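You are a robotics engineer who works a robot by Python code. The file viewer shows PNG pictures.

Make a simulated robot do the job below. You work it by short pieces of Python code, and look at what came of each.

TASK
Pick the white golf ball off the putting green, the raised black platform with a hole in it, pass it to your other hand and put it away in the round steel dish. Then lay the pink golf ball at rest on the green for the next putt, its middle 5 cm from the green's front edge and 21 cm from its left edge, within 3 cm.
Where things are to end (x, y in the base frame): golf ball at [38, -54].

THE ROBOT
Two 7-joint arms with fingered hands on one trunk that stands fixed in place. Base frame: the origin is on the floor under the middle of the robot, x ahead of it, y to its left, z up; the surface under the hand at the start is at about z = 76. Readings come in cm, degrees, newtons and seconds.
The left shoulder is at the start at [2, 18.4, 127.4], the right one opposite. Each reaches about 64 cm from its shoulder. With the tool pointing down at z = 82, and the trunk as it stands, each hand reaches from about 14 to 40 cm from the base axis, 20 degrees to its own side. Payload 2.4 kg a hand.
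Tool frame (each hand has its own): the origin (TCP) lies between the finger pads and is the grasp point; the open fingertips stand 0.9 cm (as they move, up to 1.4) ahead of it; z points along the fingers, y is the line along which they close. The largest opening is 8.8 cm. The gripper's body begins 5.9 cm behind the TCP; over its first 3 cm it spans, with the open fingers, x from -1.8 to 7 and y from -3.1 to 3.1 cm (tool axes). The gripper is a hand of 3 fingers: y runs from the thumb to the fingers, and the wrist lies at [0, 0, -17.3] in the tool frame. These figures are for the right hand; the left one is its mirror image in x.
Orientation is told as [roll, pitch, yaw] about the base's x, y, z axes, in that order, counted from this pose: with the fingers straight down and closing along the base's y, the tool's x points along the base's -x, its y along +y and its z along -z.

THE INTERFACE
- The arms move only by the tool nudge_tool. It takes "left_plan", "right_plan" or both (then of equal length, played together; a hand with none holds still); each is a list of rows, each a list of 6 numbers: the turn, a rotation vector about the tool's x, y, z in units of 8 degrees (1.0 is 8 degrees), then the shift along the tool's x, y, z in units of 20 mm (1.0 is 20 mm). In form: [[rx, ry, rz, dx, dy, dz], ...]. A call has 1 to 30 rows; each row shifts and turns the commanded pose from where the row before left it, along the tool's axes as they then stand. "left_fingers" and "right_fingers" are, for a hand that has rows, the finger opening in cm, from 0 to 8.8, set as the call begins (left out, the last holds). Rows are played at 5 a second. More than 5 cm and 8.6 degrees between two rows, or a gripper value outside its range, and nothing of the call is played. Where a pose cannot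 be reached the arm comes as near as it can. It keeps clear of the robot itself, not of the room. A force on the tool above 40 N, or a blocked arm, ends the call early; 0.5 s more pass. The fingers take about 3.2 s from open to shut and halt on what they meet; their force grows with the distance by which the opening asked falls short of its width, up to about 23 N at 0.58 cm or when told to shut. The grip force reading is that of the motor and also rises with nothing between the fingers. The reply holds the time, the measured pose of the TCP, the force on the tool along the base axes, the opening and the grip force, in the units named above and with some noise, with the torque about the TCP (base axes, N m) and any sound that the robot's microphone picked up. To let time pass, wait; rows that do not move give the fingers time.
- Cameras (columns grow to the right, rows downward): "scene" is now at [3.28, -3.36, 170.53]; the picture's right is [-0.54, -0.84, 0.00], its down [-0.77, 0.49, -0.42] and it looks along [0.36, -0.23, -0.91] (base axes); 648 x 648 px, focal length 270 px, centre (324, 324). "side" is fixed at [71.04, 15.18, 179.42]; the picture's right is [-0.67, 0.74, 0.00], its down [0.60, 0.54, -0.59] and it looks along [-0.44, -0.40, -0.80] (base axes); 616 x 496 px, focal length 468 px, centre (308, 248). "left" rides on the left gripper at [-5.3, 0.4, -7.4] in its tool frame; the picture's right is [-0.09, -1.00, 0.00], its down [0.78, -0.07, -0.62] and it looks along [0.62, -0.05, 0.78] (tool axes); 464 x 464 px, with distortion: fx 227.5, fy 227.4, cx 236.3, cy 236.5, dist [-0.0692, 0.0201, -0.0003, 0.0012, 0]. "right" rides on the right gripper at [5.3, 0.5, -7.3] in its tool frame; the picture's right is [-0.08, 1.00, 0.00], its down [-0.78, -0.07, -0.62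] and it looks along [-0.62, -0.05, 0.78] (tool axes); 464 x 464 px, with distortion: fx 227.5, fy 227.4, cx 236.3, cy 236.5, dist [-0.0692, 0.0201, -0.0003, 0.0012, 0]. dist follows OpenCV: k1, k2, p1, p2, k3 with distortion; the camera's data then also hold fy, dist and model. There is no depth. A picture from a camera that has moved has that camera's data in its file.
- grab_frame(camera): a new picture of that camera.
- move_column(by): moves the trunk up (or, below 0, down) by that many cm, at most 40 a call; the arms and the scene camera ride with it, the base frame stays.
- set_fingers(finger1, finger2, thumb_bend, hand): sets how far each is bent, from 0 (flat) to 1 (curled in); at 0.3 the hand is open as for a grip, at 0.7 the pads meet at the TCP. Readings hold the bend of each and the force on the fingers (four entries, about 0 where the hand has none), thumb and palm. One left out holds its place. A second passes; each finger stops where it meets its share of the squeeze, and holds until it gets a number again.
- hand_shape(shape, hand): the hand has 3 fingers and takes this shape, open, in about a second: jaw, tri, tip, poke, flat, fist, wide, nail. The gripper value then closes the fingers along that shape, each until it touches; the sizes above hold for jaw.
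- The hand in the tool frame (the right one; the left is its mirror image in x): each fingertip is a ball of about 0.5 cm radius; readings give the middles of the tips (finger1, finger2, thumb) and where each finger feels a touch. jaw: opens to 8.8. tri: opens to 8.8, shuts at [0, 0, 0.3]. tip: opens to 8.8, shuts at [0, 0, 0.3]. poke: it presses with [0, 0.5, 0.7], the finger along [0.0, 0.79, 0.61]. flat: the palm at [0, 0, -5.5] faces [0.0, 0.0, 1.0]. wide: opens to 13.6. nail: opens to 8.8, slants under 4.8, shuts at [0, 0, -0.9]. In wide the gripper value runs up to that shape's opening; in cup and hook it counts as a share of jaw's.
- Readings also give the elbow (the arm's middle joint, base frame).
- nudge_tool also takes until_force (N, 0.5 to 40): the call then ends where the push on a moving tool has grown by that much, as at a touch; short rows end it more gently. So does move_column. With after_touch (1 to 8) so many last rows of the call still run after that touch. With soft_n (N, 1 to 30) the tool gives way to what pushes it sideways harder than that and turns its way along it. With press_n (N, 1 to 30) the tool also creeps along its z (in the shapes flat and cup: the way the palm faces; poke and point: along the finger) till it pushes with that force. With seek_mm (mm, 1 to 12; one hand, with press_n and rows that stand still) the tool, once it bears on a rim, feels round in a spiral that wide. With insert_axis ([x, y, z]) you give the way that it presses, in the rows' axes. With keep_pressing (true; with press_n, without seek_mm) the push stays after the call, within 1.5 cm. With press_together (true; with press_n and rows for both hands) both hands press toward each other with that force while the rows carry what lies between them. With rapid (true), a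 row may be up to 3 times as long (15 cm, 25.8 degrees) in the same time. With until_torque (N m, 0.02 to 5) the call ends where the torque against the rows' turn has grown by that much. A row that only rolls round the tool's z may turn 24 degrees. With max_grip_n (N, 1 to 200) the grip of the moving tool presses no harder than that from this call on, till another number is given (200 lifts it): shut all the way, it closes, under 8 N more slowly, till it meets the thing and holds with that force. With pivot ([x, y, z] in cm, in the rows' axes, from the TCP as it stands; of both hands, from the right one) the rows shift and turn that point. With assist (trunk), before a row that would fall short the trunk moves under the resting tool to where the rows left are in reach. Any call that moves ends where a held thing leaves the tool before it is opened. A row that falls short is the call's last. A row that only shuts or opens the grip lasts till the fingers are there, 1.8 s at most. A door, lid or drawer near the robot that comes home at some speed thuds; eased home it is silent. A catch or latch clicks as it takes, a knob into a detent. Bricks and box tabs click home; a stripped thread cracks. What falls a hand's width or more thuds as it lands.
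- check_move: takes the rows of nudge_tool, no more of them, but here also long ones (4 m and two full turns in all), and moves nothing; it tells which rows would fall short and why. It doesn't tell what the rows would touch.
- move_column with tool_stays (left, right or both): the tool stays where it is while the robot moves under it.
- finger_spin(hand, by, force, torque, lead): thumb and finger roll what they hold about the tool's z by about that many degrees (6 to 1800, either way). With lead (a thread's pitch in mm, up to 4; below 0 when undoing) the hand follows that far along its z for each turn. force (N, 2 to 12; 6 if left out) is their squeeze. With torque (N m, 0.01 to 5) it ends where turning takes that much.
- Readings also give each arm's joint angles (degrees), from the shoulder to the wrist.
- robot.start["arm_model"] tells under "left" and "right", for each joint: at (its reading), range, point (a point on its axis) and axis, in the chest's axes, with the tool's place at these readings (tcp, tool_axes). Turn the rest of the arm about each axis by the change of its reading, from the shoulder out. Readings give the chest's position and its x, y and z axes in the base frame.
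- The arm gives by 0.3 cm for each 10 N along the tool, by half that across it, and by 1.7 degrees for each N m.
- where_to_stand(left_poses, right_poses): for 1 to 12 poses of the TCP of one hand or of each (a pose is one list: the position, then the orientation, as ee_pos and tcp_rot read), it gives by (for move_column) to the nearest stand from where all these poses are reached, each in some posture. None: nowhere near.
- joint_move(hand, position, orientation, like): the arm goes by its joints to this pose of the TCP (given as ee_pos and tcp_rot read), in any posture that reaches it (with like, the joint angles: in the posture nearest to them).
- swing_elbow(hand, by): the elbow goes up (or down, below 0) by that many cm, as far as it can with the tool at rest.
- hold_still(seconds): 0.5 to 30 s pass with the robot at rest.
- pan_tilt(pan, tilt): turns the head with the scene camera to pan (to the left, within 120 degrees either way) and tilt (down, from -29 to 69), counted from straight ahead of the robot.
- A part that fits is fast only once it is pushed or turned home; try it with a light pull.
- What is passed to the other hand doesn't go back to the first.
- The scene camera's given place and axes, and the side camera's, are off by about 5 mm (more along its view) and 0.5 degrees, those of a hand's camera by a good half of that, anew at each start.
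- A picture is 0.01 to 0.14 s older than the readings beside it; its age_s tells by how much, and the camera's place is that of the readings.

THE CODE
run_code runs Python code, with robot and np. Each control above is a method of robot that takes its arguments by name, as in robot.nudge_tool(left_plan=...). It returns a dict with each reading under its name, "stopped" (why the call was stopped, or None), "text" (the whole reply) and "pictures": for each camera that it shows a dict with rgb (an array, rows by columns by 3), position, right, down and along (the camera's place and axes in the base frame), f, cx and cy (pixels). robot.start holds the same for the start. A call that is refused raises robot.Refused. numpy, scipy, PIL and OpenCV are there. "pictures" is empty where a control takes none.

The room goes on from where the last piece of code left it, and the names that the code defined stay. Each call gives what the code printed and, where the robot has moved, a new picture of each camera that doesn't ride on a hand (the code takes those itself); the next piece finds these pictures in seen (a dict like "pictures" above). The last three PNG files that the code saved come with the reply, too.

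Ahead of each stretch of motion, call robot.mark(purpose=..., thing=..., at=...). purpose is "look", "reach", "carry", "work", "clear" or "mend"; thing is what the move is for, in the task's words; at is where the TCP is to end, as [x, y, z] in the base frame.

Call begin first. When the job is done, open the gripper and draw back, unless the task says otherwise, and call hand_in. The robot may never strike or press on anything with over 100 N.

Request:
begin()

```text
The code runs in /workdir/runs/start0.
time: 0.0
left_ee_pos: [27.09, -5.03, 119.66]
left_tcp_rot: [-0.1, 0.0, 0.0]
left_force: [-0.5, 0.2, 0.3]
left_ft_torque: [-0.02, 0.0, 0.01]
left_grip_width: 8.8
left_gripper_force: 0.0
left_shape: jaw
left_bend: [0.3, 0.3, 0.3]
left_finger forces: [0.0, 0.0, 0.0, 0.0, 0.0, 0.1]
left_fingertips: [[-0.83, 4.83, 0.22], [0.81, 4.92, 0.22], [0.01, -5.06, 0.3]]
left_joint angles: [118.9, 2.4, 81.5, 92.3, 118.8, 82.6, -4.1]
left_elbow: [23.43, 16.69, 138.64]
right_ee_pos: [2.62, -46.61, 124.31]
right_tcp_rot: [0.1, 0.0, 0.0]
right_force: [0.0, 0.3, 0.0]
right_ft_torque: [0.0, 0.0, 0.03]
right_grip_width: 8.78
right_gripper_force: 0.0
right_shape: jaw
right_bend: [0.3, 0.3, 0.3]
right_finger forces: [0.0, 0.1, 0.0, 0.0, 0.1, 0.0]
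right_fingertips: [[0.85, 4.93, 0.43], [-0.85, 4.91, 0.39], [0.0, -5.03, 0.25]]
right_joint angles: [138.0, 19.9, -111.9, 107.0, -133.2, 79.1, -41.6]
right_elbow: [15.76, -28.87, 144.0]
trunk travel left (down, up): [-48.7, 34.3]
chest position: [0.15, 0.14, 127.4]
chest axes: [[1.0, 0.0002, -0.0002], [-0.0002, 1.0, 0.0001], [0.0002, -0.0001, 1.0]]
head pan, tilt: [-32.4, 65.0]
at 0 s; pictures: scene, side
```

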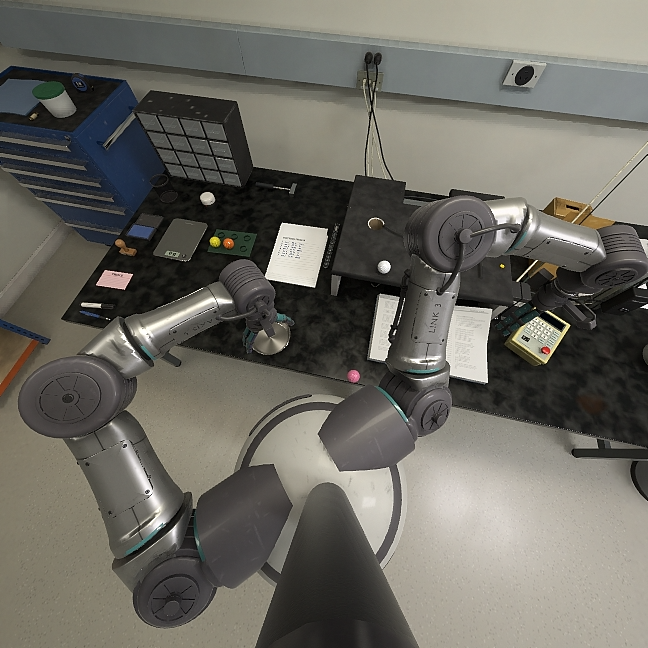

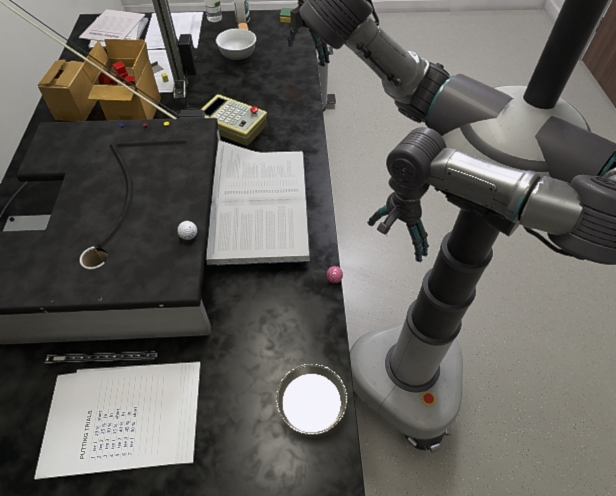

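```python
from PIL import Image
import cv2, json
S=robot.start
print(S.keys())
print(S['arm_model'])
P=S['pictures']
for k,v in P.items():
    print(k,{a:b for a,b in v.items() if a!='rgb'})
def save(img,name,box=None,s=2):
    im=Image.fromarray(img)
    if box: im=im.crop(box)
    im=im.resize((int(im.width*s),int(im.height*s)),Image.BICUBIC); im.save(name)
save(P['scene']['rgb'],'a.png',(200,150,560,420),3.5)
save(P['side']['rgb'],'b.png',None,2)
```

```text
dict_keys(['stopped', 'text', 'time', 'left_ee_pos', 'left_tcp_rot', 'left_force', 'left_ft_torque', 'left_grip_width', 'left_gripper_force', 'left_shape', 'left_bend', 'left_finger forces', 'left_fingertips', 'left_joint angles', 'left_elbow', 'right_ee_pos', 'right_tcp_rot', 'right_force', 'right_ft_torque', 'right_grip_width', 'right_gripper_force', 'right_shape', 'right_bend', 'right_finger forces', 'right_fingertips', 'right_joint angles', 'right_elbow', 'trunk travel left (down, up)', 'chest position', 'chest axes', 'head pan, tilt', 'pictures', 'arm_model'])
{'left': {'at': [118.86, 2.35, 81.49, 92.35, 118.77, 82.55, -4.1], 'range': [[-66.0, 170.0], [-23.0, 147.0], [-147.0, 147.0], [2.0, 144.0], [-164.0, 164.0], [-115.0, 115.0], [-172.0, 172.0]], 'point': [[1.97, 12.34, 0.02], [1.97, 18.45, 0.02], [8.25, 18.75, 3.48], [23.18, 16.84, 11.27], [25.99, 9.86, 11.61], [27.05, -4.99, 9.66], [27.06, -4.99, 4.16]], 'axis': [[0.0, -1.0, 0.0001], [-0.4828, 0.0001, 0.8757], [-0.875, -0.0411, -0.4824], [0.4722, 0.1477, -0.8691], [-0.071, 0.989, 0.1294], [0.9974, 0.0716, 0.0003], [-0.0003, 0.0002, 1.0]], 'slides': [False, False, False, False, False, False, False], 'tcp': [27.06, -4.99, -7.64], 'tool_axes': [[-1.0, -0.0002, -0.0003], [-0.0002, 1.0, -0.0002], [0.0003, -0.0002, -1.0]]}, 'right': {'at': [137.99, 19.9, -111.94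, 107.01, -133.24, 79.06, -41.59], 'range': [[-66.0, 170.0], [-23.0, 147.0], [-147.0, 147.0], [2.0, 144.0], [-164.0, 164.0], [-115.0, 115.0], [-172.0, 172.0]], 'point': [[1.97, -12.3, 0.03], [1.97, -18.41, 0.03], [6.49, -20.85, 5.04], [15.74, -28.84, 16.78], [12.34, -35.55, 17.21], [2.56, -46.58, 14.36], [2.56, -46.58, 8.86]], 'axis': [[0.0, -1.0, 0.0001], [0.7431, -0.0001, -0.6691], [0.6292, -0.3402, 0.6988], [0.6043, -0.3514, -0.7151], [-0.6516, -0.7345, -0.1896], [0.748, -0.6636, 0.0002], [0.0001, -0.0002, -1.0]], 'slides': [False, False, False, False, False, False, False], 'tcp': [2.56, -46.58, -2.95], 'tool_axes': [[-1.0, -0.0001, -0.0001], [-0.0001, 1.0, -0.0002], [0.0001, -0.0002, -1.0]]}}
scene {'position': array([  3.28,  -3.36, 170.53]), 'right': array([-0.5359, -0.8443,  0.    ]), 'down': array([-0.7655,  0.4859, -0.4217]), 'along': array([ 0.3561, -0.226 , -0.9067]), 'f': 269.7, 'cx': 324.0, 'cy': 324.0, 'age_s': 0.118}
right {'position': array([ -2.74, -46.34, 131.61]), 'right': array([ 8.520e-02,  9.963e-01, -4.000e-04]), 'down': array([ 0.7806, -0.0665,  0.6215]), 'along': array([ 0.6192, -0.0533, -0.7834]), 'f': 227.5, 'cx': 236.3, 'cy': 236.5, 'fy': 227.4, 'dist': array([-0.0692,  0.0201, -0.0003,  0.0012,  0.    ]), 'model': 'radial', 'age_s': 0.111}
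left {'position': array([ 32.32,  -4.74, 126.87]), 'right': array([ 8.480e-02, -9.964e-01, -6.000e-04]), 'down': array([-0.7804, -0.0669,  0.6217]), 'along': array([-0.6195, -0.0523, -0.7832]), 'f': 227.5, 'cx': 236.3, 'cy': 236.5, 'fy': 227.4, 'dist': array([-0.0692,  0.0201, -0.0003,  0.0012,  0.    ]), 'model': 'radial', 'age_s': 0.118}
side {'position': array([ 71.04,  15.18, 179.42]), 'right': array([-0.6716,  0.7409,  0.    ]), 'down': array([ 0.5957,  0.5399, -0.5947]), 'along': array([-0.4406, -0.3994, -0.804 ]), 'f': 468.0, 'cx': 308.0, 'cy': 248.0, 'age_s': 0.106}
at 0 s; pictures: a.png, b.png
```

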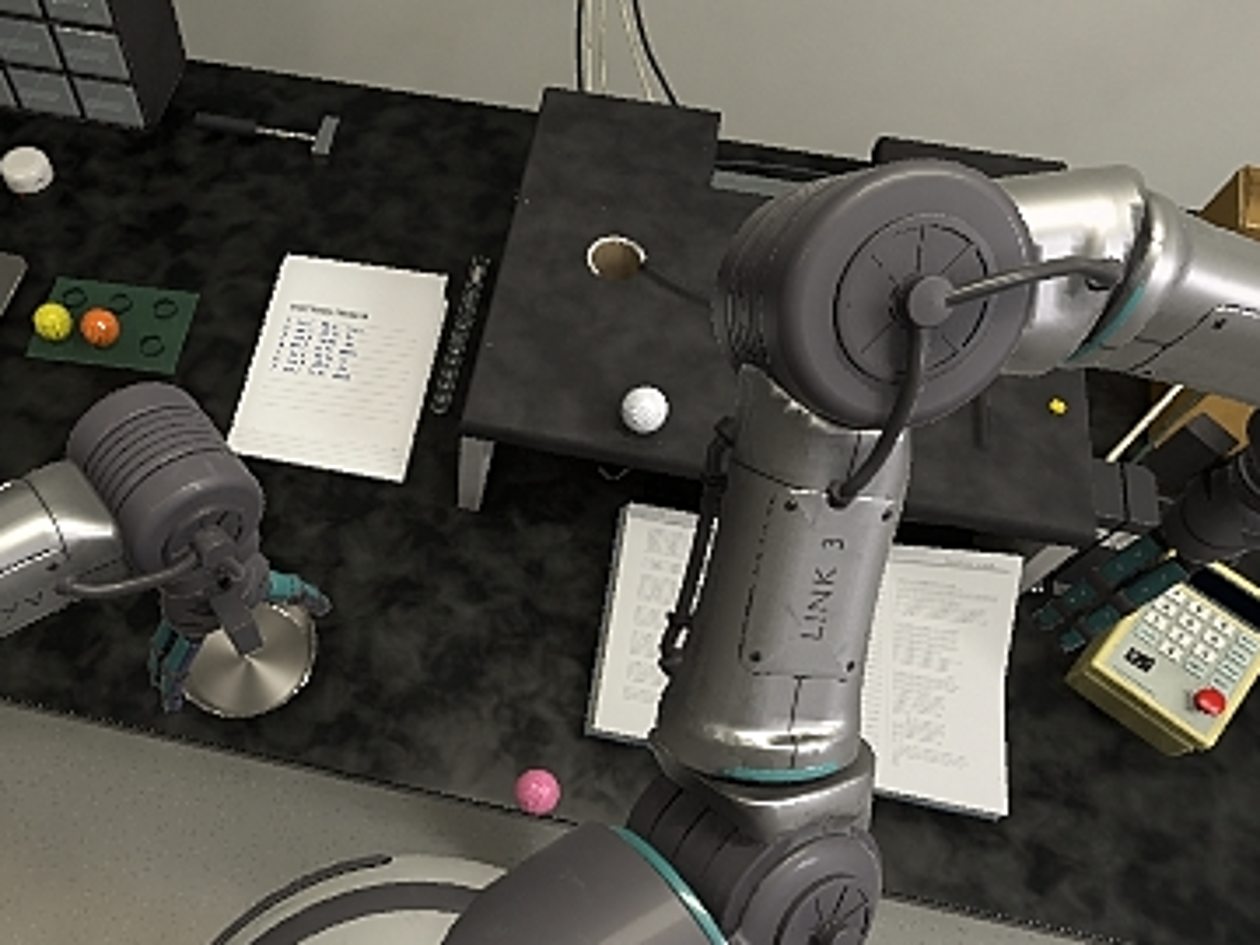

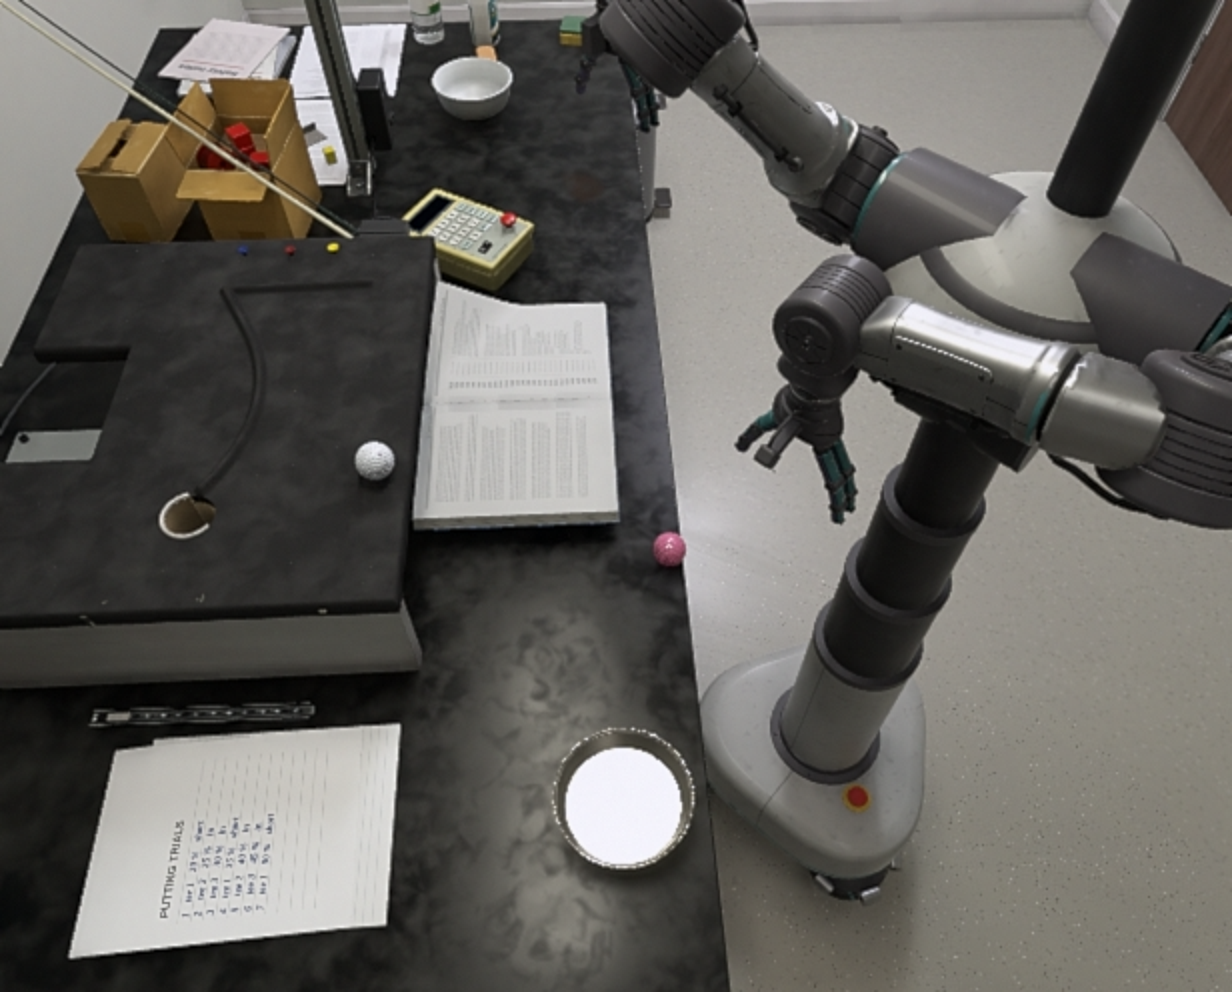

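```python
np.set_printoptions(precision=2,suppress=True)
def ray(c,u,v):
    if 'dist' in c:
        K=np.array([[c['f'],0,c['cx']],[0,c['fy'],c['cy']],[0,0,1.]])
        x,y=cv2.undistortPoints(np.array([[[u,v]]],float),K,np.array(c['dist']))[0,0]
    else:
        x=(u-c['cx'])/c['f']; y=(v-c['cy'])/c['f']
    d=c['along']+x*c['right']+y*c['down']
    return np.array(c['position'],float),d/np.linalg.norm(d)
def tri(*rs):
    A=np.zeros((3,3));b=np.zeros(3)
    for o,d in rs:
        M=np.eye(3)-np.outer(d,d);A+=M;b+=M@o
    p=np.linalg.solve(A,b)
    return p,[round(float(np.linalg.norm(np.cross(p-o,d))),2) for o,d in rs]
def onz(c,u,v,z):
    o,d=ray(c,u,v);return o+d*(z-o[2])/d[2]
def proj(c,p):
    q=np.array(p,float)-c['position']
    x=q@c['right']/(q@c['along']);y=q@c['down']/(q@c['along'])
    if 'dist' in c:
        k1,k2,p1,p2,k3=c['dist'];r2=x*x+y*y;s=1+k1*r2+k2*r2*r2
        x,y=x*s+2*p1*x*y+p2*(r2+2*x*x),y*s+p1*(r2+2*y*y)+2*p2*x*y
        return np.array([c['cx']+c['f']*x,c['cy']+c['fy']*y])
    return np.array([c['cx']+c['f']*x,c['cy']+c['f']*y])
sc,sd=P['scene'],P['side']
A=lambda u,v:(200+u/3.5,150+v/3.5)
B=lambda u,v:(u/2,v/2)
for n,a,b in [('white',(645,410),(374.5,461)),('pink',(537,791),(669.5,549)),('FL',(462,425),(403,601)),('FR',(1094,535),(434,238)),('hole',(616,258),(188,515)),('dish',(246,657),(623,803)),('paperFR',(405,481),(400,724)),('paperFL',(226,452),(386,925)),('book',(588,730),(618,513))]:
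    print(n,*tri(ray(sc,*A(*a)),ray(sd,*B(*b))))
save(P['left']['rgb'],'l.png',None,2)
save(P['right']['rgb'],'r.png',None,2)
save(P['scene']['rgb'],'a.png',None,2)
```

```text
white [ 39.84 -50.8   95.22] [0.16, 0.16]
pink [ 17.28 -24.28  78.27] [0.04, 0.04]
FL [ 49.14 -35.52  93.04] [0.32, 0.32]
FR [  6.91 -78.7   93.04] [0.31, 0.31]
hole [ 58.28 -61.52  93.63] [0.19, 0.19]
dish [45.6  -6.75 77.93] [0.09, 0.09]
paperFR [ 55.85 -32.56  76.65] [0.19, 0.19]
paperFL [ 70.82 -16.84  76.54] [0.1, 0.1]
book [ 19.13 -31.43  81.35] [0.09, 0.09]
at 0 s; pictures: l.png, r.png, a.png
```

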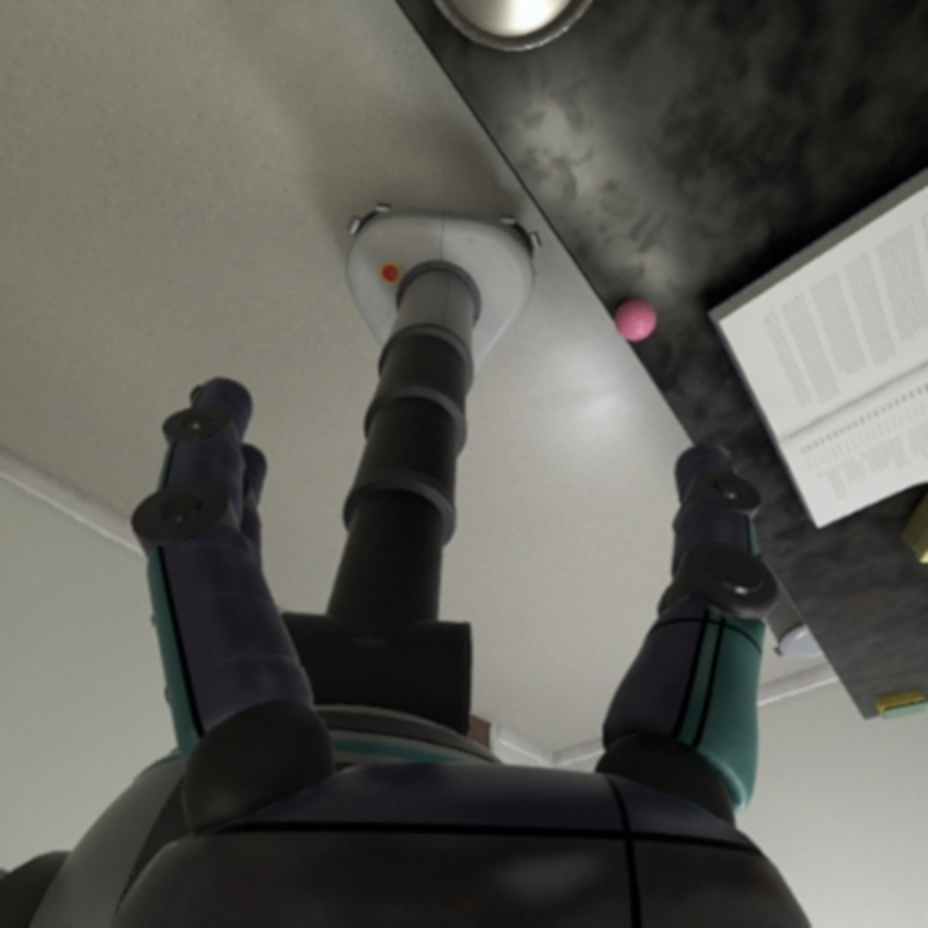

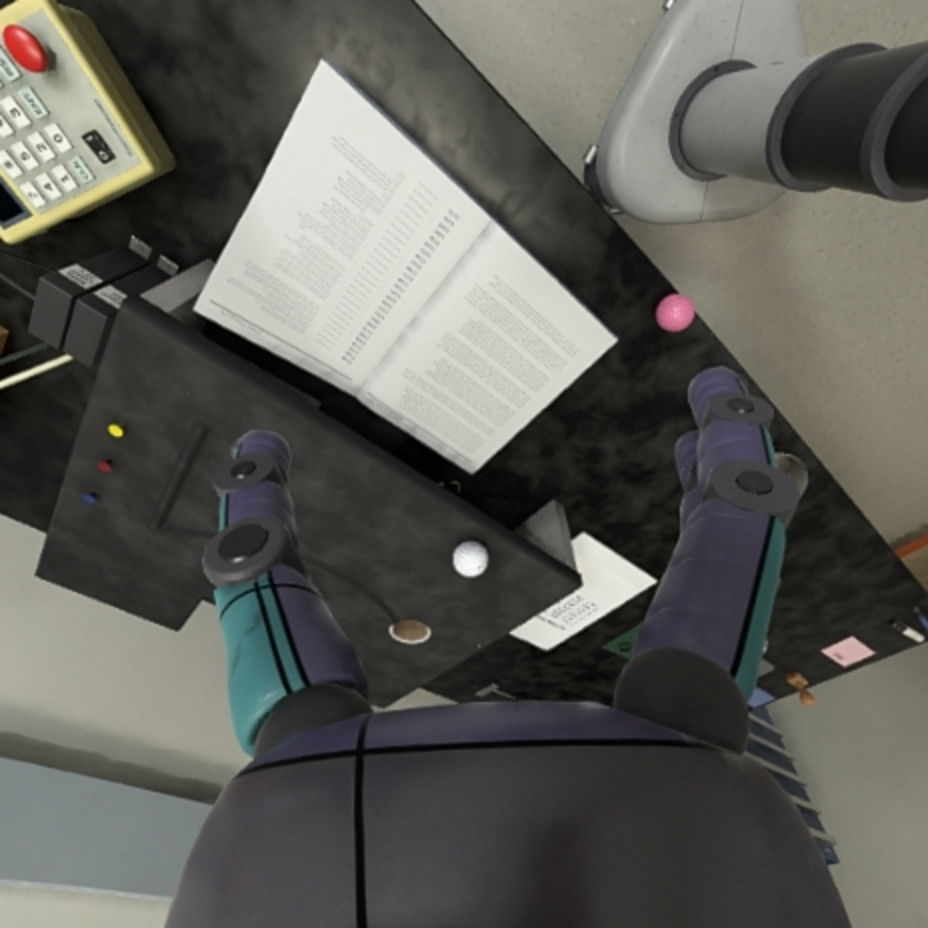

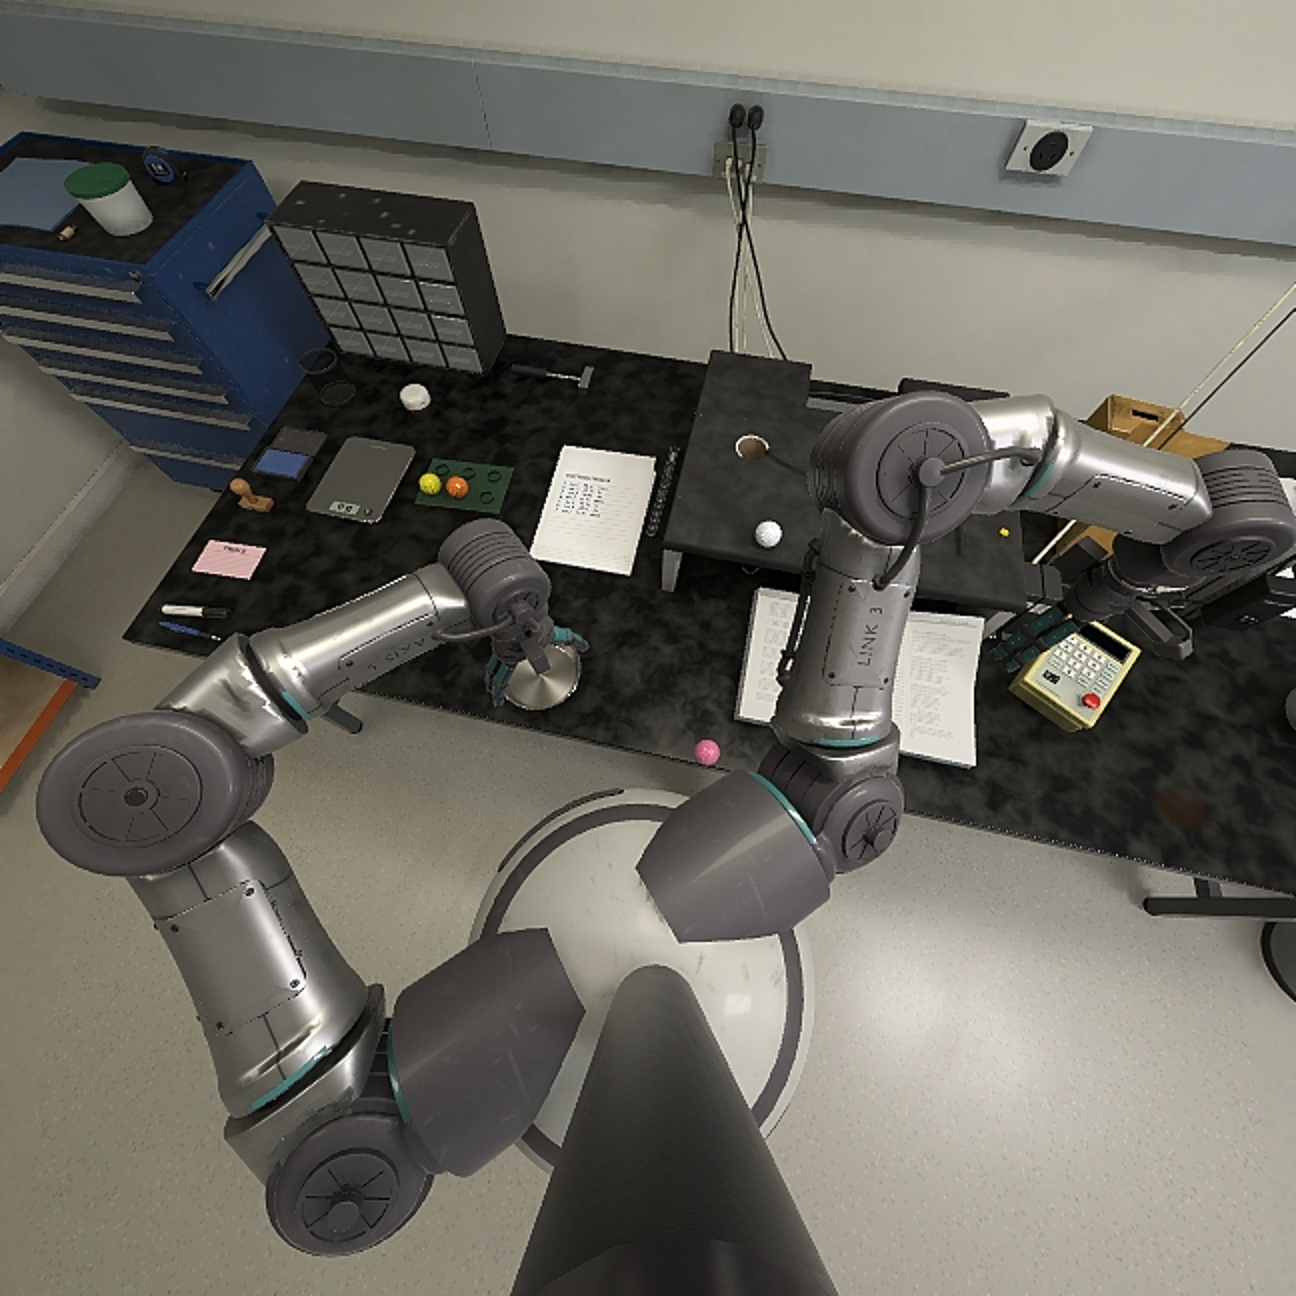

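```python
from scipy.optimize import least_squares
from scipy.ndimage import map_coordinates
from scipy.spatial.transform import Rotation as Rot, Slerp
cl,cr=P['left'],P['right']
print('white',tri(ray(sc,*A(645,410)),ray(sd,*B(374.5,461)),ray(cr,470/2,559/2)))
print('pink',tri(ray(sc,*A(537,791)),ray(sd,*B(669.5,549)),ray(cr,674.5/2,312.5/2),ray(cl,635.5/2,320/2)))
print('pink hands',tri(ray(cr,674.5/2,312.5/2),ray(cl,635.5/2,320/2)))
def crops(items,name,r=16,s=10):
    ims=[]
    for c,p in items:
        u,v=proj(c,p);u0,v0=int(round(u))-r,int(round(v))-r
        im=Image.fromarray(c['rgb']).crop((u0,v0,u0+2*r,v0+2*r)).resize((2*r*s,2*r*s),Image.BICUBIC)
        a=np.array(im)
        d=np.array(p)-c['position'];D=np.linalg.norm(d);d/=D
        e1=np.cross(d,[1,0,0.1]);e1/=np.linalg.norm(e1);e2=np.cross(d,e1)
        for t in np.linspace(0,2*np.pi,24,endpoint=False):
            al=np.arcsin(2.135/D)
            q=proj(c,c['position']+10*(np.cos(al)*d+np.sin(al)*(np.cos(t)*e1+np.sin(t)*e2)))
            cv2.circle(a,(int((q[0]-u0)*s),int((q[1]-v0)*s)),2,(0,255,0),-1)
        ims.append(a)
    Image.fromarray(np.hstack(ims)).save(name)
W=tri(ray(sc,*A(645,410)),ray(sd,*B(374.5,461)),ray(cr,470/2,559/2))[0]
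K=tri(ray(sc,*A(537,791)),ray(sd,*B(669.5,549)),ray(cr,674.5/2,312.5/2),ray(cl,635.5/2,320/2))[0]
crops([(sc,W),(sd,W),(cr,W)],'a.png');crops([(sc,K),(sd,K),(cr,K),(cl,K)],'b.png')
im=Image.new('RGB',(1200,900))
im.paste(Image.fromarray(sd['rgb']).crop((262,350,362,450)).resize((600,600),Image.BICUBIC),(0,0))
im.paste(Image.fromarray(sc['rgb']).crop((240,305,300,365)).resize((600,600),Image.BICUBIC),(600,0))
im.paste(Image.fromarray(cl['rgb']).crop((205,0,305,50)).resize((600,300),Image.BICUBIC),(0,600))
im.save('c.png')
```

```text
white (array([ 39.74, -50.62,  95.12]), [0.37, 0.09, 0.44])
pink (array([ 17.1 , -24.08,  78.46]), [0.24, 0.28, 0.06, 0.55])
pink hands (array([ 16.9 , -23.94,  78.51]), [0.3, 0.3])
at 0 s; pictures: a.png, b.png, c.png
```

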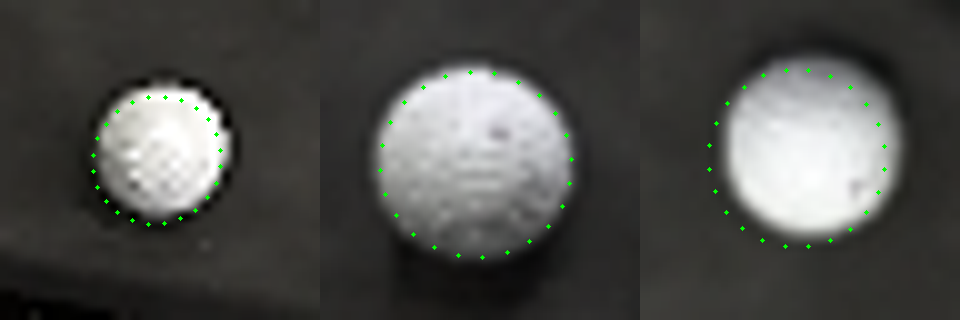

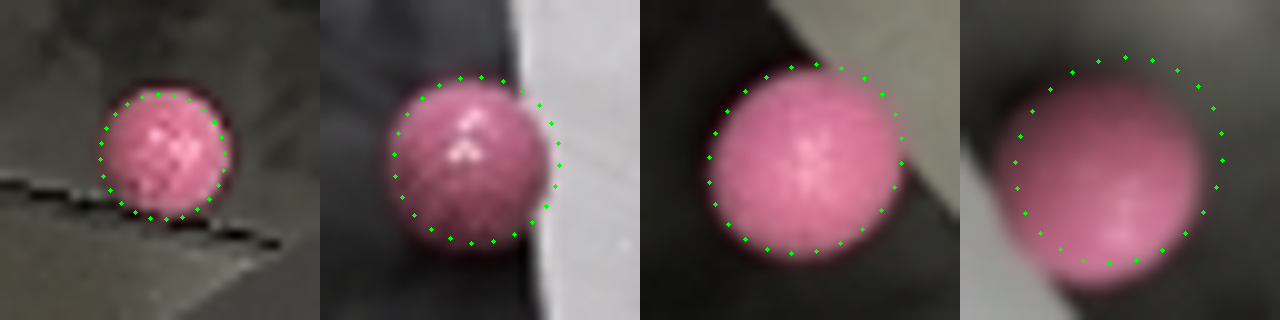

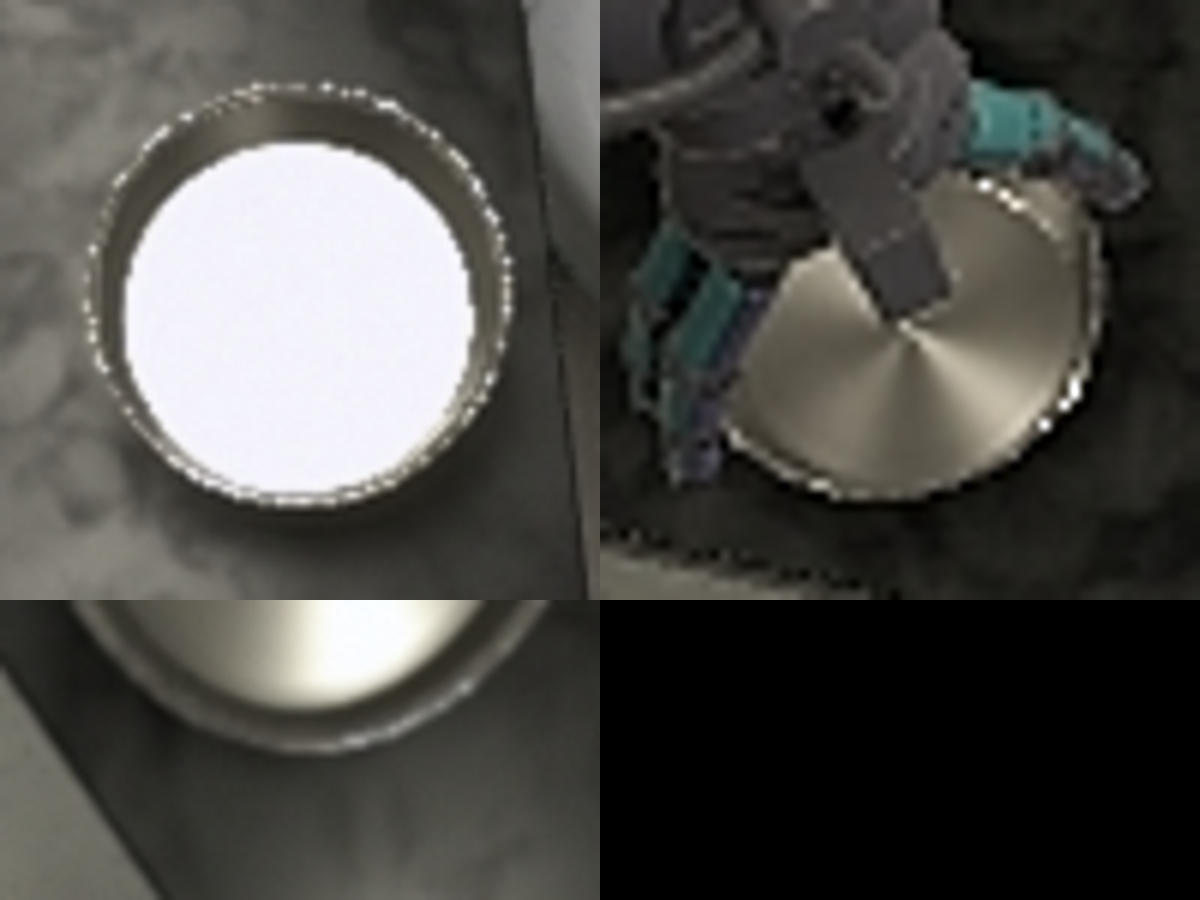

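```python
print('dish floor',tri(ray(sc,270.8,338.5),ray(sd,311.7,403.3)))
def circ(pts):
    pts=np.array(pts);r=least_squares(lambda q:np.hypot(pts[:,0]-q[0],pts[:,1]-q[1])-q[2],[*pts[:,:2].mean(0),7]);return r.x
C=lambda u,v:(262+u/6,350+v/6)
print('floor',circ([onz(sd,*C(*q),76.7) for q in [(124,315),(473,320),(292,142),(170,440),(420,440),(165,200),(420,200)]]))
for z in (78,79,80,81): print(z,circ([onz(sd,*C(*q),z) for q in [(88,300),(508,295),(295,87),(305,501),(160,455),(440,450),(150,140),(435,135)]]))
R0=np.diag([-1.,1,-1])
def RPY(r,p,y): return Rot.from_euler('xyz',[r,p,y],degrees=True).as_matrix()@R0
def rpy(R): return Rot.from_matrix(R@R0.T).as_euler('xyz',degrees=True)
def pose(p,R): return [float(x) for x in list(p)+list(rpy(R))]
AM=S['arm_model']
def fk(h,q,cz):
    m=AM[h];T=np.eye(4);pts=[]
    for i in range(7):
        a=np.array(m['axis'][i]);a/=np.linalg.norm(a);p=np.array(m['point'][i])
        pts.append((T@np.r_[p,1])[:3])
        R=Rot.from_rotvec(a*np.radians(q[i]-m['at'][i])).as_matrix()
        M=np.eye(4);M[:3,:3]=R;M[:3,3]=p-R@p;T=T@M
    o=np.array([0,0,cz])
    return (T@np.r_[m['tcp'],1])[:3]+o,T[:3,:3]@np.array(m['tool_axes']).T,np.array(pts)+o
def ik(h,p,R,cz,q0):
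    rg=np.array(AM[h]['range']);q0=np.clip(q0,rg[:,0]+1,rg[:,1]-1)
    def f(q):
        a,b,_=fk(h,q,cz);return np.r_[a-p,20*Rot.from_matrix(b@R.T).as_rotvec(),0.003*(q-q0)]
    r=least_squares(f,q0,bounds=(rg[:,0],rg[:,1]));return r.x,np.linalg.norm(r.fun[:6])
print(fk('right',S['right_joint angles'],127.3))
print(RPY(0,-30,-40))
for t in (20,25,30,35):
    r=robot.where_to_stand(left_poses=[[45.6,-6.8,78.6,0,-t,-30]],right_poses=[[39.7,-50.6,95.2,0,-t,-35],[38,-54,95.2,0,-t,-42],[17,-24,78.4,0,0,-45]])
    print(t,r['text'])
```

```text
dish floor (array([45.64, -6.74, 76.96]), [0.02, 0.02])
floor [45.4  -7.07  6.38]
78 [44.98 -7.42  7.65]
79 [45.23 -7.19  7.57]
80 [45.49 -6.97  7.5 ]
81 [45.75 -6.75  7.42]
(array([  2.59, -46.58, 124.34]), array([[-1., -0.,  0.],
       [-0.,  1.,  0.],
       [-0.,  0., -1.]]), array([[  1.97, -12.3 , 127.33],
       [  1.97, -18.41, 127.33],
       [  6.49, -20.85, 132.34],
       [ 15.74, -28.84, 144.08],
       [ 12.34, -35.55, 144.51],
       [  2.57, -46.59, 141.65],
       [  2.58, -46.59, 136.15]]))
[[-0.66  0.64  0.38]
 [ 0.56  0.77 -0.32]
 [-0.5   0.   -0.87]]
20 by: None
25 by: None
30 by: -20.0
35 by: -20.0
at 0 s; pictures: scene, side
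```

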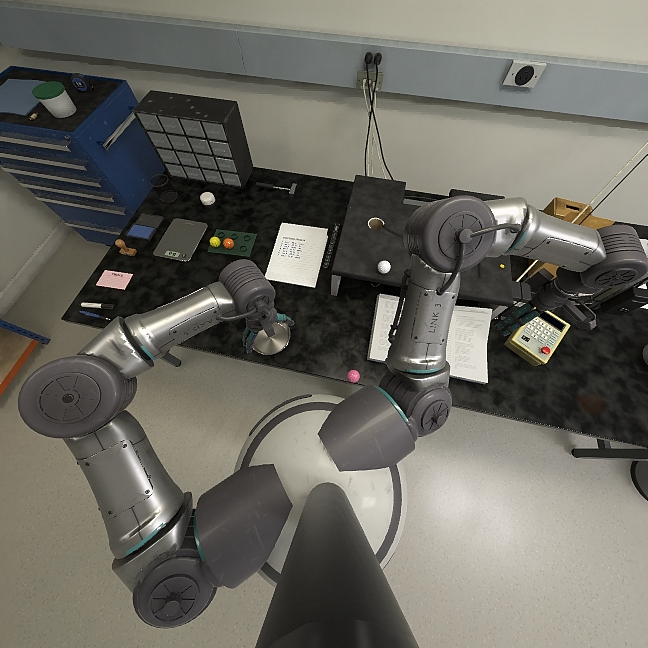

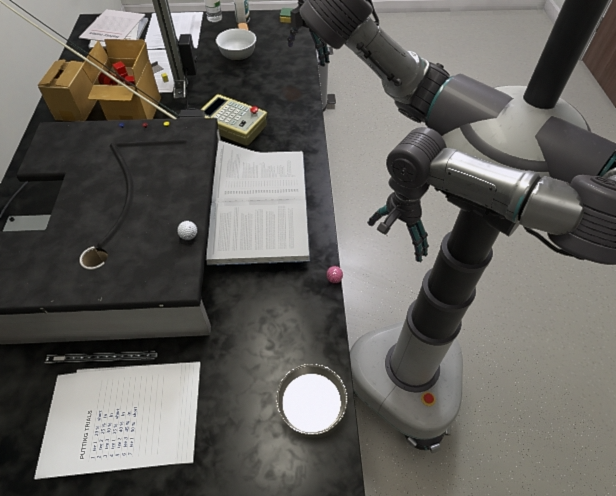

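```python
def rv(a,deg): a=np.array(a,float);return Rot.from_rotvec(a/np.linalg.norm(a)*np.radians(deg)).as_matrix()
def simpath(h,q,cz,wps,n=8,verbose=True):
    p,R,_=fk(h,q,cz);q=np.array(q,float);tot=0
    for name,p1,R1 in wps:
        sl=Slerp([0,1],Rot.from_matrix([R,R1]));worst=0;mm=999
        for t in np.linspace(0,1,n+1)[1:]:
            q2,e=ik(h,p+(np.array(p1)-p)*t,sl(t).as_matrix(),cz,q);tot+=np.abs(q2-q).sum();q=q2;worst=max(worst,e)
            rg=np.array(AM[h]['range']);mm=min(mm,(q-rg[:,0]).min(),(rg[:,1]-q).min())
        if verbose: print(h,name,np.round(q),'err %.2f margin %.0f'%(worst,mm),'elbow',np.round(fk(h,q,cz)[2][3]),'turn %.0f'%np.degrees(Rot.from_matrix(R1@R.T).magnitude()))
        p,R=np.array(p1,float),R1
    return tot
cz=109.4
D=np.array([45.4,-6.8,78.7]);G=np.array([38,-54,95.2])
Rw=RPY(0,-33,-32);Rd=RPY(0,-35,-32);Rg=RPY(0,-35,-40)
for nm,H,RR in [('opt1',[37,-14,98],RPY(70,-25,-8)),('opt1b',[37,-14,98],RPY(75,-45,-8))]:
    # left: opposed, rolled 90, bent about right x
    bend=180-2*rpy(RR)[0]
    RL=RR@rv([1,0,0],-bend)@np.array([[0,-1,0],[-1,0,0],[0,0,-1.]]).T
    print(nm,rpy(RL),'zR',RR[:,2],'zL',RL[:,2])
    a=simpath('right',S['right_joint angles'],cz,[('pre',W-8*Rw[:,2],Rw),('W',W,Rw),('up',W+[-2,2,6],Rw),('H',H,RR),('back',H-8*RR[:,2],RR),('prepink',K+[2,0,9],RPY(0,10,-20)),('pink',K,RPY(0,10,-20)),('up',K+[5,-5,15],RPY(0,0,-25)),('preG',G+[-3,3,7],Rg),('G',G,Rg)])
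    b=simpath('left',S['left_joint angles'],cz,[('pre',H-9*RL[:,2],RL),('H',H,RL),('preD',D+[0,0,8],Rd),('D',D,Rd)])
    print(a,b)
```

```text
opt1 [  53.74  -58.39 -147.26] zR [ 0.27  0.91 -0.31] zL [ 0.01 -0.95 -0.31]
right pre [115.   2. -79.  88. -86.  62.  27.] err 0.00 margin 25 elbow [ 24. -22. 119.] turn 46
right W [104.  10. -73.  72. -81.  55.  32.] err 0.00 margin 26 elbow [ 25. -25. 114.] turn 0
right up [113.   3. -78.  83. -86.  61.  31.] err 0.00 margin 26 elbow [ 24. -22. 118.] turn 0
right H [120.  -7. -35. 103. -81. 102.  -1.] err 0.00 margin 13 elbow [ 24. -17. 119.] turn 84
right back [121.   3. -44.  99. -92. 110.  -2.] err 0.00 margin 5 elbow [ 23. -22. 120.] turn 0
right prepink [ 127.  -23.  -35.  138. -103.   44.   22.] err 0.00 margin 0 elbow [ 21. -10. 121.] turn 79
right pink [106. -16. -29. 132. -73.  38.  -1.] err 0.00 margin 2 elbow [ 25. -13. 114.] turn 0
right up [ 133.  -22.  -51.  134. -110.   51.   24.] err 0.00 margin 1 elbow [ 20. -11. 124.] turn 11
right preG [ 128.    8.  -66.   86. -102.   44.   34.] err 0.00 margin 4 elbow [ 21. -24. 123.] turn 38
right G [114.  19. -59.  70. -98.  39.  37.] err 0.00 margin 33 elbow [ 23. -28. 117.] turn 0
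left pre [  70.   30.  111.   92.  120.   42. -166.] err 0.01 margin 6 elbow [ 23.  28. 103.] turn 129
left H [  70.   12.  105.   79.  115.   35. -165.] err 0.00 margin 7 elbow [ 25.  21. 102.] turn 0
left preD [ 73.   3.  95.  67.  52.  58. -52.] err 0.01 margin 25 elbow [ 25.  17. 103.] turn 84
left D [ 64.  -2.  91.  52.  48.  46. -55.] err 0.00 margin 21 elbow [23. 15. 99.] turn 0
1198.2764193754383 921.4994171562482
opt1b [  75.49  -43.08 -167.25] zR [ 0.32  0.93 -0.18] zL [ 0.05 -0.98 -0.18]
right pre [115.   2. -79.  88. -86.  62.  27.] err 0.00 margin 25 elbow [ 24. -22. 119.] turn 46
right W [104.  10. -73.  72. -81.  55.  32.] err 0.00 margin 26 elbow [ 25. -25. 114.] turn 0
right up [113.   3. -78.  83. -86.  61.  31.] err 0.00 margin 26 elbow [ 24. -22. 118.] turn 0
right H [117.  -4. -32. 103. -78. 106. -23.] err 0.00 margin 9 elbow [ 24. -18. 118.] turn 92
right back [117.   7. -42.  99. -89. 115. -25.] err 0.00 margin 0 elbow [ 24. -23. 118.] turn 0
right prepink [ 127.  -23.  -35.  138. -103.   44.   22.] err 0.00 margin 0 elbow [ 21. -10. 121.] turn 94
right pink [106. -16. -29. 132. -73.  38.  -1.] err 0.00 margin 2 elbow [ 25. -13. 114.] turn 0
right up [ 133.  -22.  -51.  134. -110.   51.   24.] err 0.00 margin 1 elbow [ 20. -11. 124.] turn 11
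right preG [ 128.    8.  -66.   86. -102.   44.   34.] err 0.00 margin 4 elbow [ 21. -24. 123.] turn 38
right G [114.  19. -59.  70. -98.  39.  37.] err 0.00 margin 33 elbow [ 23. -28. 117.] turn 0
left pre [ 94.  32.  69.  95.  17. -26. -68.] err 0.00 margin 19 elbow [ 24.  29. 110.] turn 145
left H [ 88.  13.  73.  81.  18. -20. -68.] err 0.00 margin 36 elbow [ 26.  21. 108.] turn 0
left preD [ 83.   3.  79.  67.  63.  49. -45.] err 0.00 margin 26 elbow [ 26.  17. 106.] turn 98
left D [ 72.  -3.  75.  52.  59.  39. -47.] err 0.00 margin 20 elbow [ 24.  15. 101.] turn 0
1272.6124903193318 722.3225315539464
at 0 s; pictures: none, as the robot has not moved
```

```python
def rod(a,t):
    Kk=np.array([[0,-a[2],a[1]],[a[2],0,-a[0]],[-a[1],a[0],0]]);return np.eye(3)+np.sin(t)*Kk+(1-np.cos(t))*Kk@Kk
MM={h:dict(ax=np.array(AM[h]['axis'])/np.linalg.norm(AM[h]['axis'],axis=1)[:,None],pt=np.array(AM[h]['point']),at=np.array(AM[h]['at']),tcp=np.array(AM[h]['tcp']),R=np.array(AM[h]['tool_axes']).T) for h in AM}
def fk(h,q,cz):
    m=MM[h];R=np.eye(3);t=np.array([0,0,cz*1.]);pts=[];d=np.radians(np.array(q)-m['at'])
    for i in range(7):
        p=m['pt'][i];pts.append(R@p+t);Ri=rod(m['ax'][i],d[i]);t=t+R@(p-Ri@p);R=R@Ri
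    return R@m['tcp']+t,R@m['R'],np.array(pts)
qW=np.array([113,3,-78,83,-86,61,31.]);qK=np.array([106,-5,-40,128,-73,40,10.]);qL0=np.array(S['left_joint angles']);qD=np.array([88,3,75,67,70,49,-45.])
w=np.array([1.5,1.5,1,1.2,.7,.7,.5])
for sg in (1,-1):
  for ax in ([1,0,0],[0,1,0]):
    for bend in (-45,0,45):
        if bend==0 and ax[1]:continue
        Rel=rv(ax,bend)@np.array([[0,sg,0],[sg,0,0],[0,0,-1.]])
        def f(x):
            a,b=x[:7],x[7:];pr,Rr,_=fk('right',a,cz);pl,Rl,_=fk('left',b,cz)
            return np.r_[30*(pr-pl),1000*(Rr@Rel-Rl).ravel(),w*(a-qW),w*(a-qK),w*(b-qL0),w*(b-qD),6*(pr[2]-99)]
        r=least_squares(f,np.r_[qW,qL0]);a,b=r.x[:7],r.x[7:];pr,Rr,_=fk('right',a,cz);pl,Rl,_=fk('left',b,cz)
        print(sg,ax,bend,'cost %.0f'%np.sqrt(2*r.cost),np.round(pr),np.round(rpy(Rr)),np.round(rpy(Rl)),'\n   ',np.round(a),np.round(b),Rr[:,2],Rl[:,2])
```

```text
1 [1, 0, 0] -45 cost 118 [ 38. -15. 100.] [ 85. -26. -20.] [-37.  43.  43.] 
    [117.  -2. -33. 103. -74. 111.  -2.] [ 93.   5.  85.  71. 126.  39.  18.] [ 0.38  0.92 -0.07] [ 0.   -0.81 -0.58]
1 [1, 0, 0] 0 cost 141 [ 34. -15. 102.] [112. -19. -23.] [-43.  61.  28.] 
    [111.   4. -25. 102. -78. 132.  -6.] [ 88.   9.  91.  73. 147.  46.   2.] [0.24 0.9  0.36] [-0.24 -0.9  -0.36]
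1 [1, 0, 0] 45 cost 159 [ 26. -21.  99.] [-92.  33. 165.] [  41.  -35. -131.] 
    [ 110.    8.  -44.  113. -104.  130.  140.] [103.  -5.  80. 102.  59.  36. -79.] [0.23 0.97 0.03] [ 0.21 -0.76 -0.62]
1 [0, 1, 0] -45 cost 130 [ 33. -13. 100.] [ 78. -75.  10.] [-48.  15.  -3.] 
    [116.  -2. -32.  98. -91. 118. -56.] [ 94.   7.  89.  75. 130.  53. -31.] [ 0.03  1.   -0.06] [-0.21 -0.74 -0.64]
1 [0, 1, 0] 45 cost 284 [ 15. -26. 104.] [-164.  -32.  -95.] [-78. -14.   4.] 
    [  82.   -2.  -45.  111. -194.  139.  156.] [ 122.  -21.   72.  114.   -5.   45. -241.] [-0.24  0.54  0.81] [ 0.12 -0.97 -0.19]
-1 [1, 0, 0] -45 cost 239 [  5. -24. 104.] [109.  22.  35.] [-24. -24. -44.] 
    [  95.    6.  -59.  128.    7. -111.  136.] [116. -31. 106.  99.  88.  64.  -1.] [-0.45  0.84  0.3 ] [-0.01 -0.55 -0.83]
-1 [1, 0, 0] 0 cost 237 [ 15. -25. 107.] [142. -14.   2.] [ 17. -37. -99.] 
    [  81.   -7.  -57.  118.  -21. -136.   52.] [117. -25. 103.  91.  83.  64. -56.] [-0.21  0.61  0.77] [ 0.21 -0.61 -0.77]
-1 [1, 0, 0] 45 cost 221 [ 40. -12. 104.] [-157.   26.   70.] [-28. -20. -10.] 
    [  82.  -40.  -51.   93. -120. -122.    7.] [105.  -1.  89.  65. 106.  61. -40.] [0.51 0.24 0.82] [ 0.21 -0.52 -0.83]
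-1 [0, 1, 0] -45 cost 226 [ 38. -14. 104.] [-157.   -9.  116.] [-35.  22.  30.] 
    [  83.  -41.  -46.   91. -106. -123.   68.] [102.  -0.  90.  62. 120.  60.   6.] [0.42 0.04 0.91] [ 0.02 -0.65 -0.76]
-1 [0, 1, 0] 45 cost 119 [ 33. -18.  99.] [ 89.  58. -21.] [-46. -32. -20.] 
    [115.   5. -37. 107. -85. 120.  71.] [ 97.   2.  83.  86.  96.  30. -40.] [ 0.34  0.94 -0.01] [ 0.11 -0.8  -0.59]
at 0 s; pictures: none, as the robot has not moved
```

```python
for sg,ax,bend in [(1,[1,0,0],-45),(1,[1,0,0],-30),(1,[1,0,0],0),(-1,[0,1,0],45),(-1,[0,1,0],30),(-1,[0,1,0],0),(1,[0,1,0],-40)]:
        Rel=rv(ax,bend)@np.array([[0,sg,0],[sg,0,0],[0,0,-1.]])
        def f(x):
            a,b=x[:7],x[7:];pr,Rr,_=fk('right',a,cz);pl,Rl,_=fk('left',b,cz)
            return np.r_[30*(pr-pl),1000*(Rr@Rel-Rl).ravel(),w*(a-qW),w*(a-qK),w*(b-qL0),w*(b-qD),8*(pr[2]-97),6*max(0,a[5]-88),6*max(0,40-b[5]),6*max(0,-5-a[1]),5*(pr[0]-41)]
        r=least_squares(f,np.r_[[117,-2,-33,103,-74,90,0 if sg>0 else 70],[93,5,85,71,110,45,18 if sg>0 else -40]]);a,b=r.x[:7],r.x[7:];pr,Rr,_=fk('right',a,cz);pl,Rl,_=fk('left',b,cz)
        print(sg,ax,bend,'cost %.0f'%np.sqrt(2*r.cost),np.round(pr),np.round(rpy(Rr)),np.round(rpy(Rl)),'\n   ',np.round(a),np.round(b),Rr[:,2],Rl[:,2])
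```

```text
1 [1, 0, 0] -45 cost 126 [ 39. -11.  98.] [ 79. -22. -18.] [-36.  50.  43.] 
    [121.   3. -18. 101. -79.  90.   1.] [ 88.  11.  86.  68. 138.  43.   4.] [ 0.37  0.91 -0.17] [-0.05 -0.85 -0.52]
1 [1, 0, 0] -30 cost 136 [ 39. -10.  98.] [ 85. -18. -18.] [-37.  59.  39.] 
    [120.   6. -13. 101. -81.  90.   3.] [ 85.  13.  88.  65. 149.  50.  -5.] [ 0.34  0.94 -0.08] [-0.16 -0.9  -0.41]
1 [1, 0, 0] 0 cost 161 [37. -7. 99.] [ 94.  -6. -18.] [-52.  83.  20.] 
    [119.  10.  -4. 103. -82.  91.   9.] [ 78.  16.  90.  60. 171.  62. -13.] [0.3  0.95 0.07] [-0.3  -0.95 -0.08]
-1 [0, 1, 0] 45 cost 136 [ 38. -12.  98.] [ 82.  63. -29.] [-49. -27. -20.] 
    [121.  11. -13. 104. -84.  91.  80.] [ 89.  12.  88.  78. 118.  40. -70.] [ 0.37  0.93 -0.06] [ 0.02 -0.81 -0.59]
-1 [0, 1, 0] 30 cost 150 [ 37. -11.  98.] [ 95.  69. -15.] [-58. -21. -21.] 
    [120.  14.  -8. 105. -85.  91.  83.] [ 86.  15.  91.  75. 134.  46. -83.] [0.35 0.94 0.03] [-0.13 -0.86 -0.5 ]
-1 [0, 1, 0] 0 cost 176 [ 36.  -7. 100.] [150.  77.  38.] [-79.  -6. -22.] 
    [117.  16.   2. 108. -82.  91.  91.] [ 79.  17.  95.  64. 159.  64. -95.] [0.35 0.92 0.19] [-0.35 -0.92 -0.19]
1 [0, 1, 0] -40 cost 145 [37. -8. 98.] [ 57. -75.  24.] [-58.  12. -10.] 
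    [121.   4. -12.  97. -92.  90. -54.] [ 87.  14.  89.  67. 143.  59. -57.] [ 0.14  0.98 -0.14] [-0.26 -0.82 -0.52]
at 0 s; pictures: none, as the robot has not moved
```

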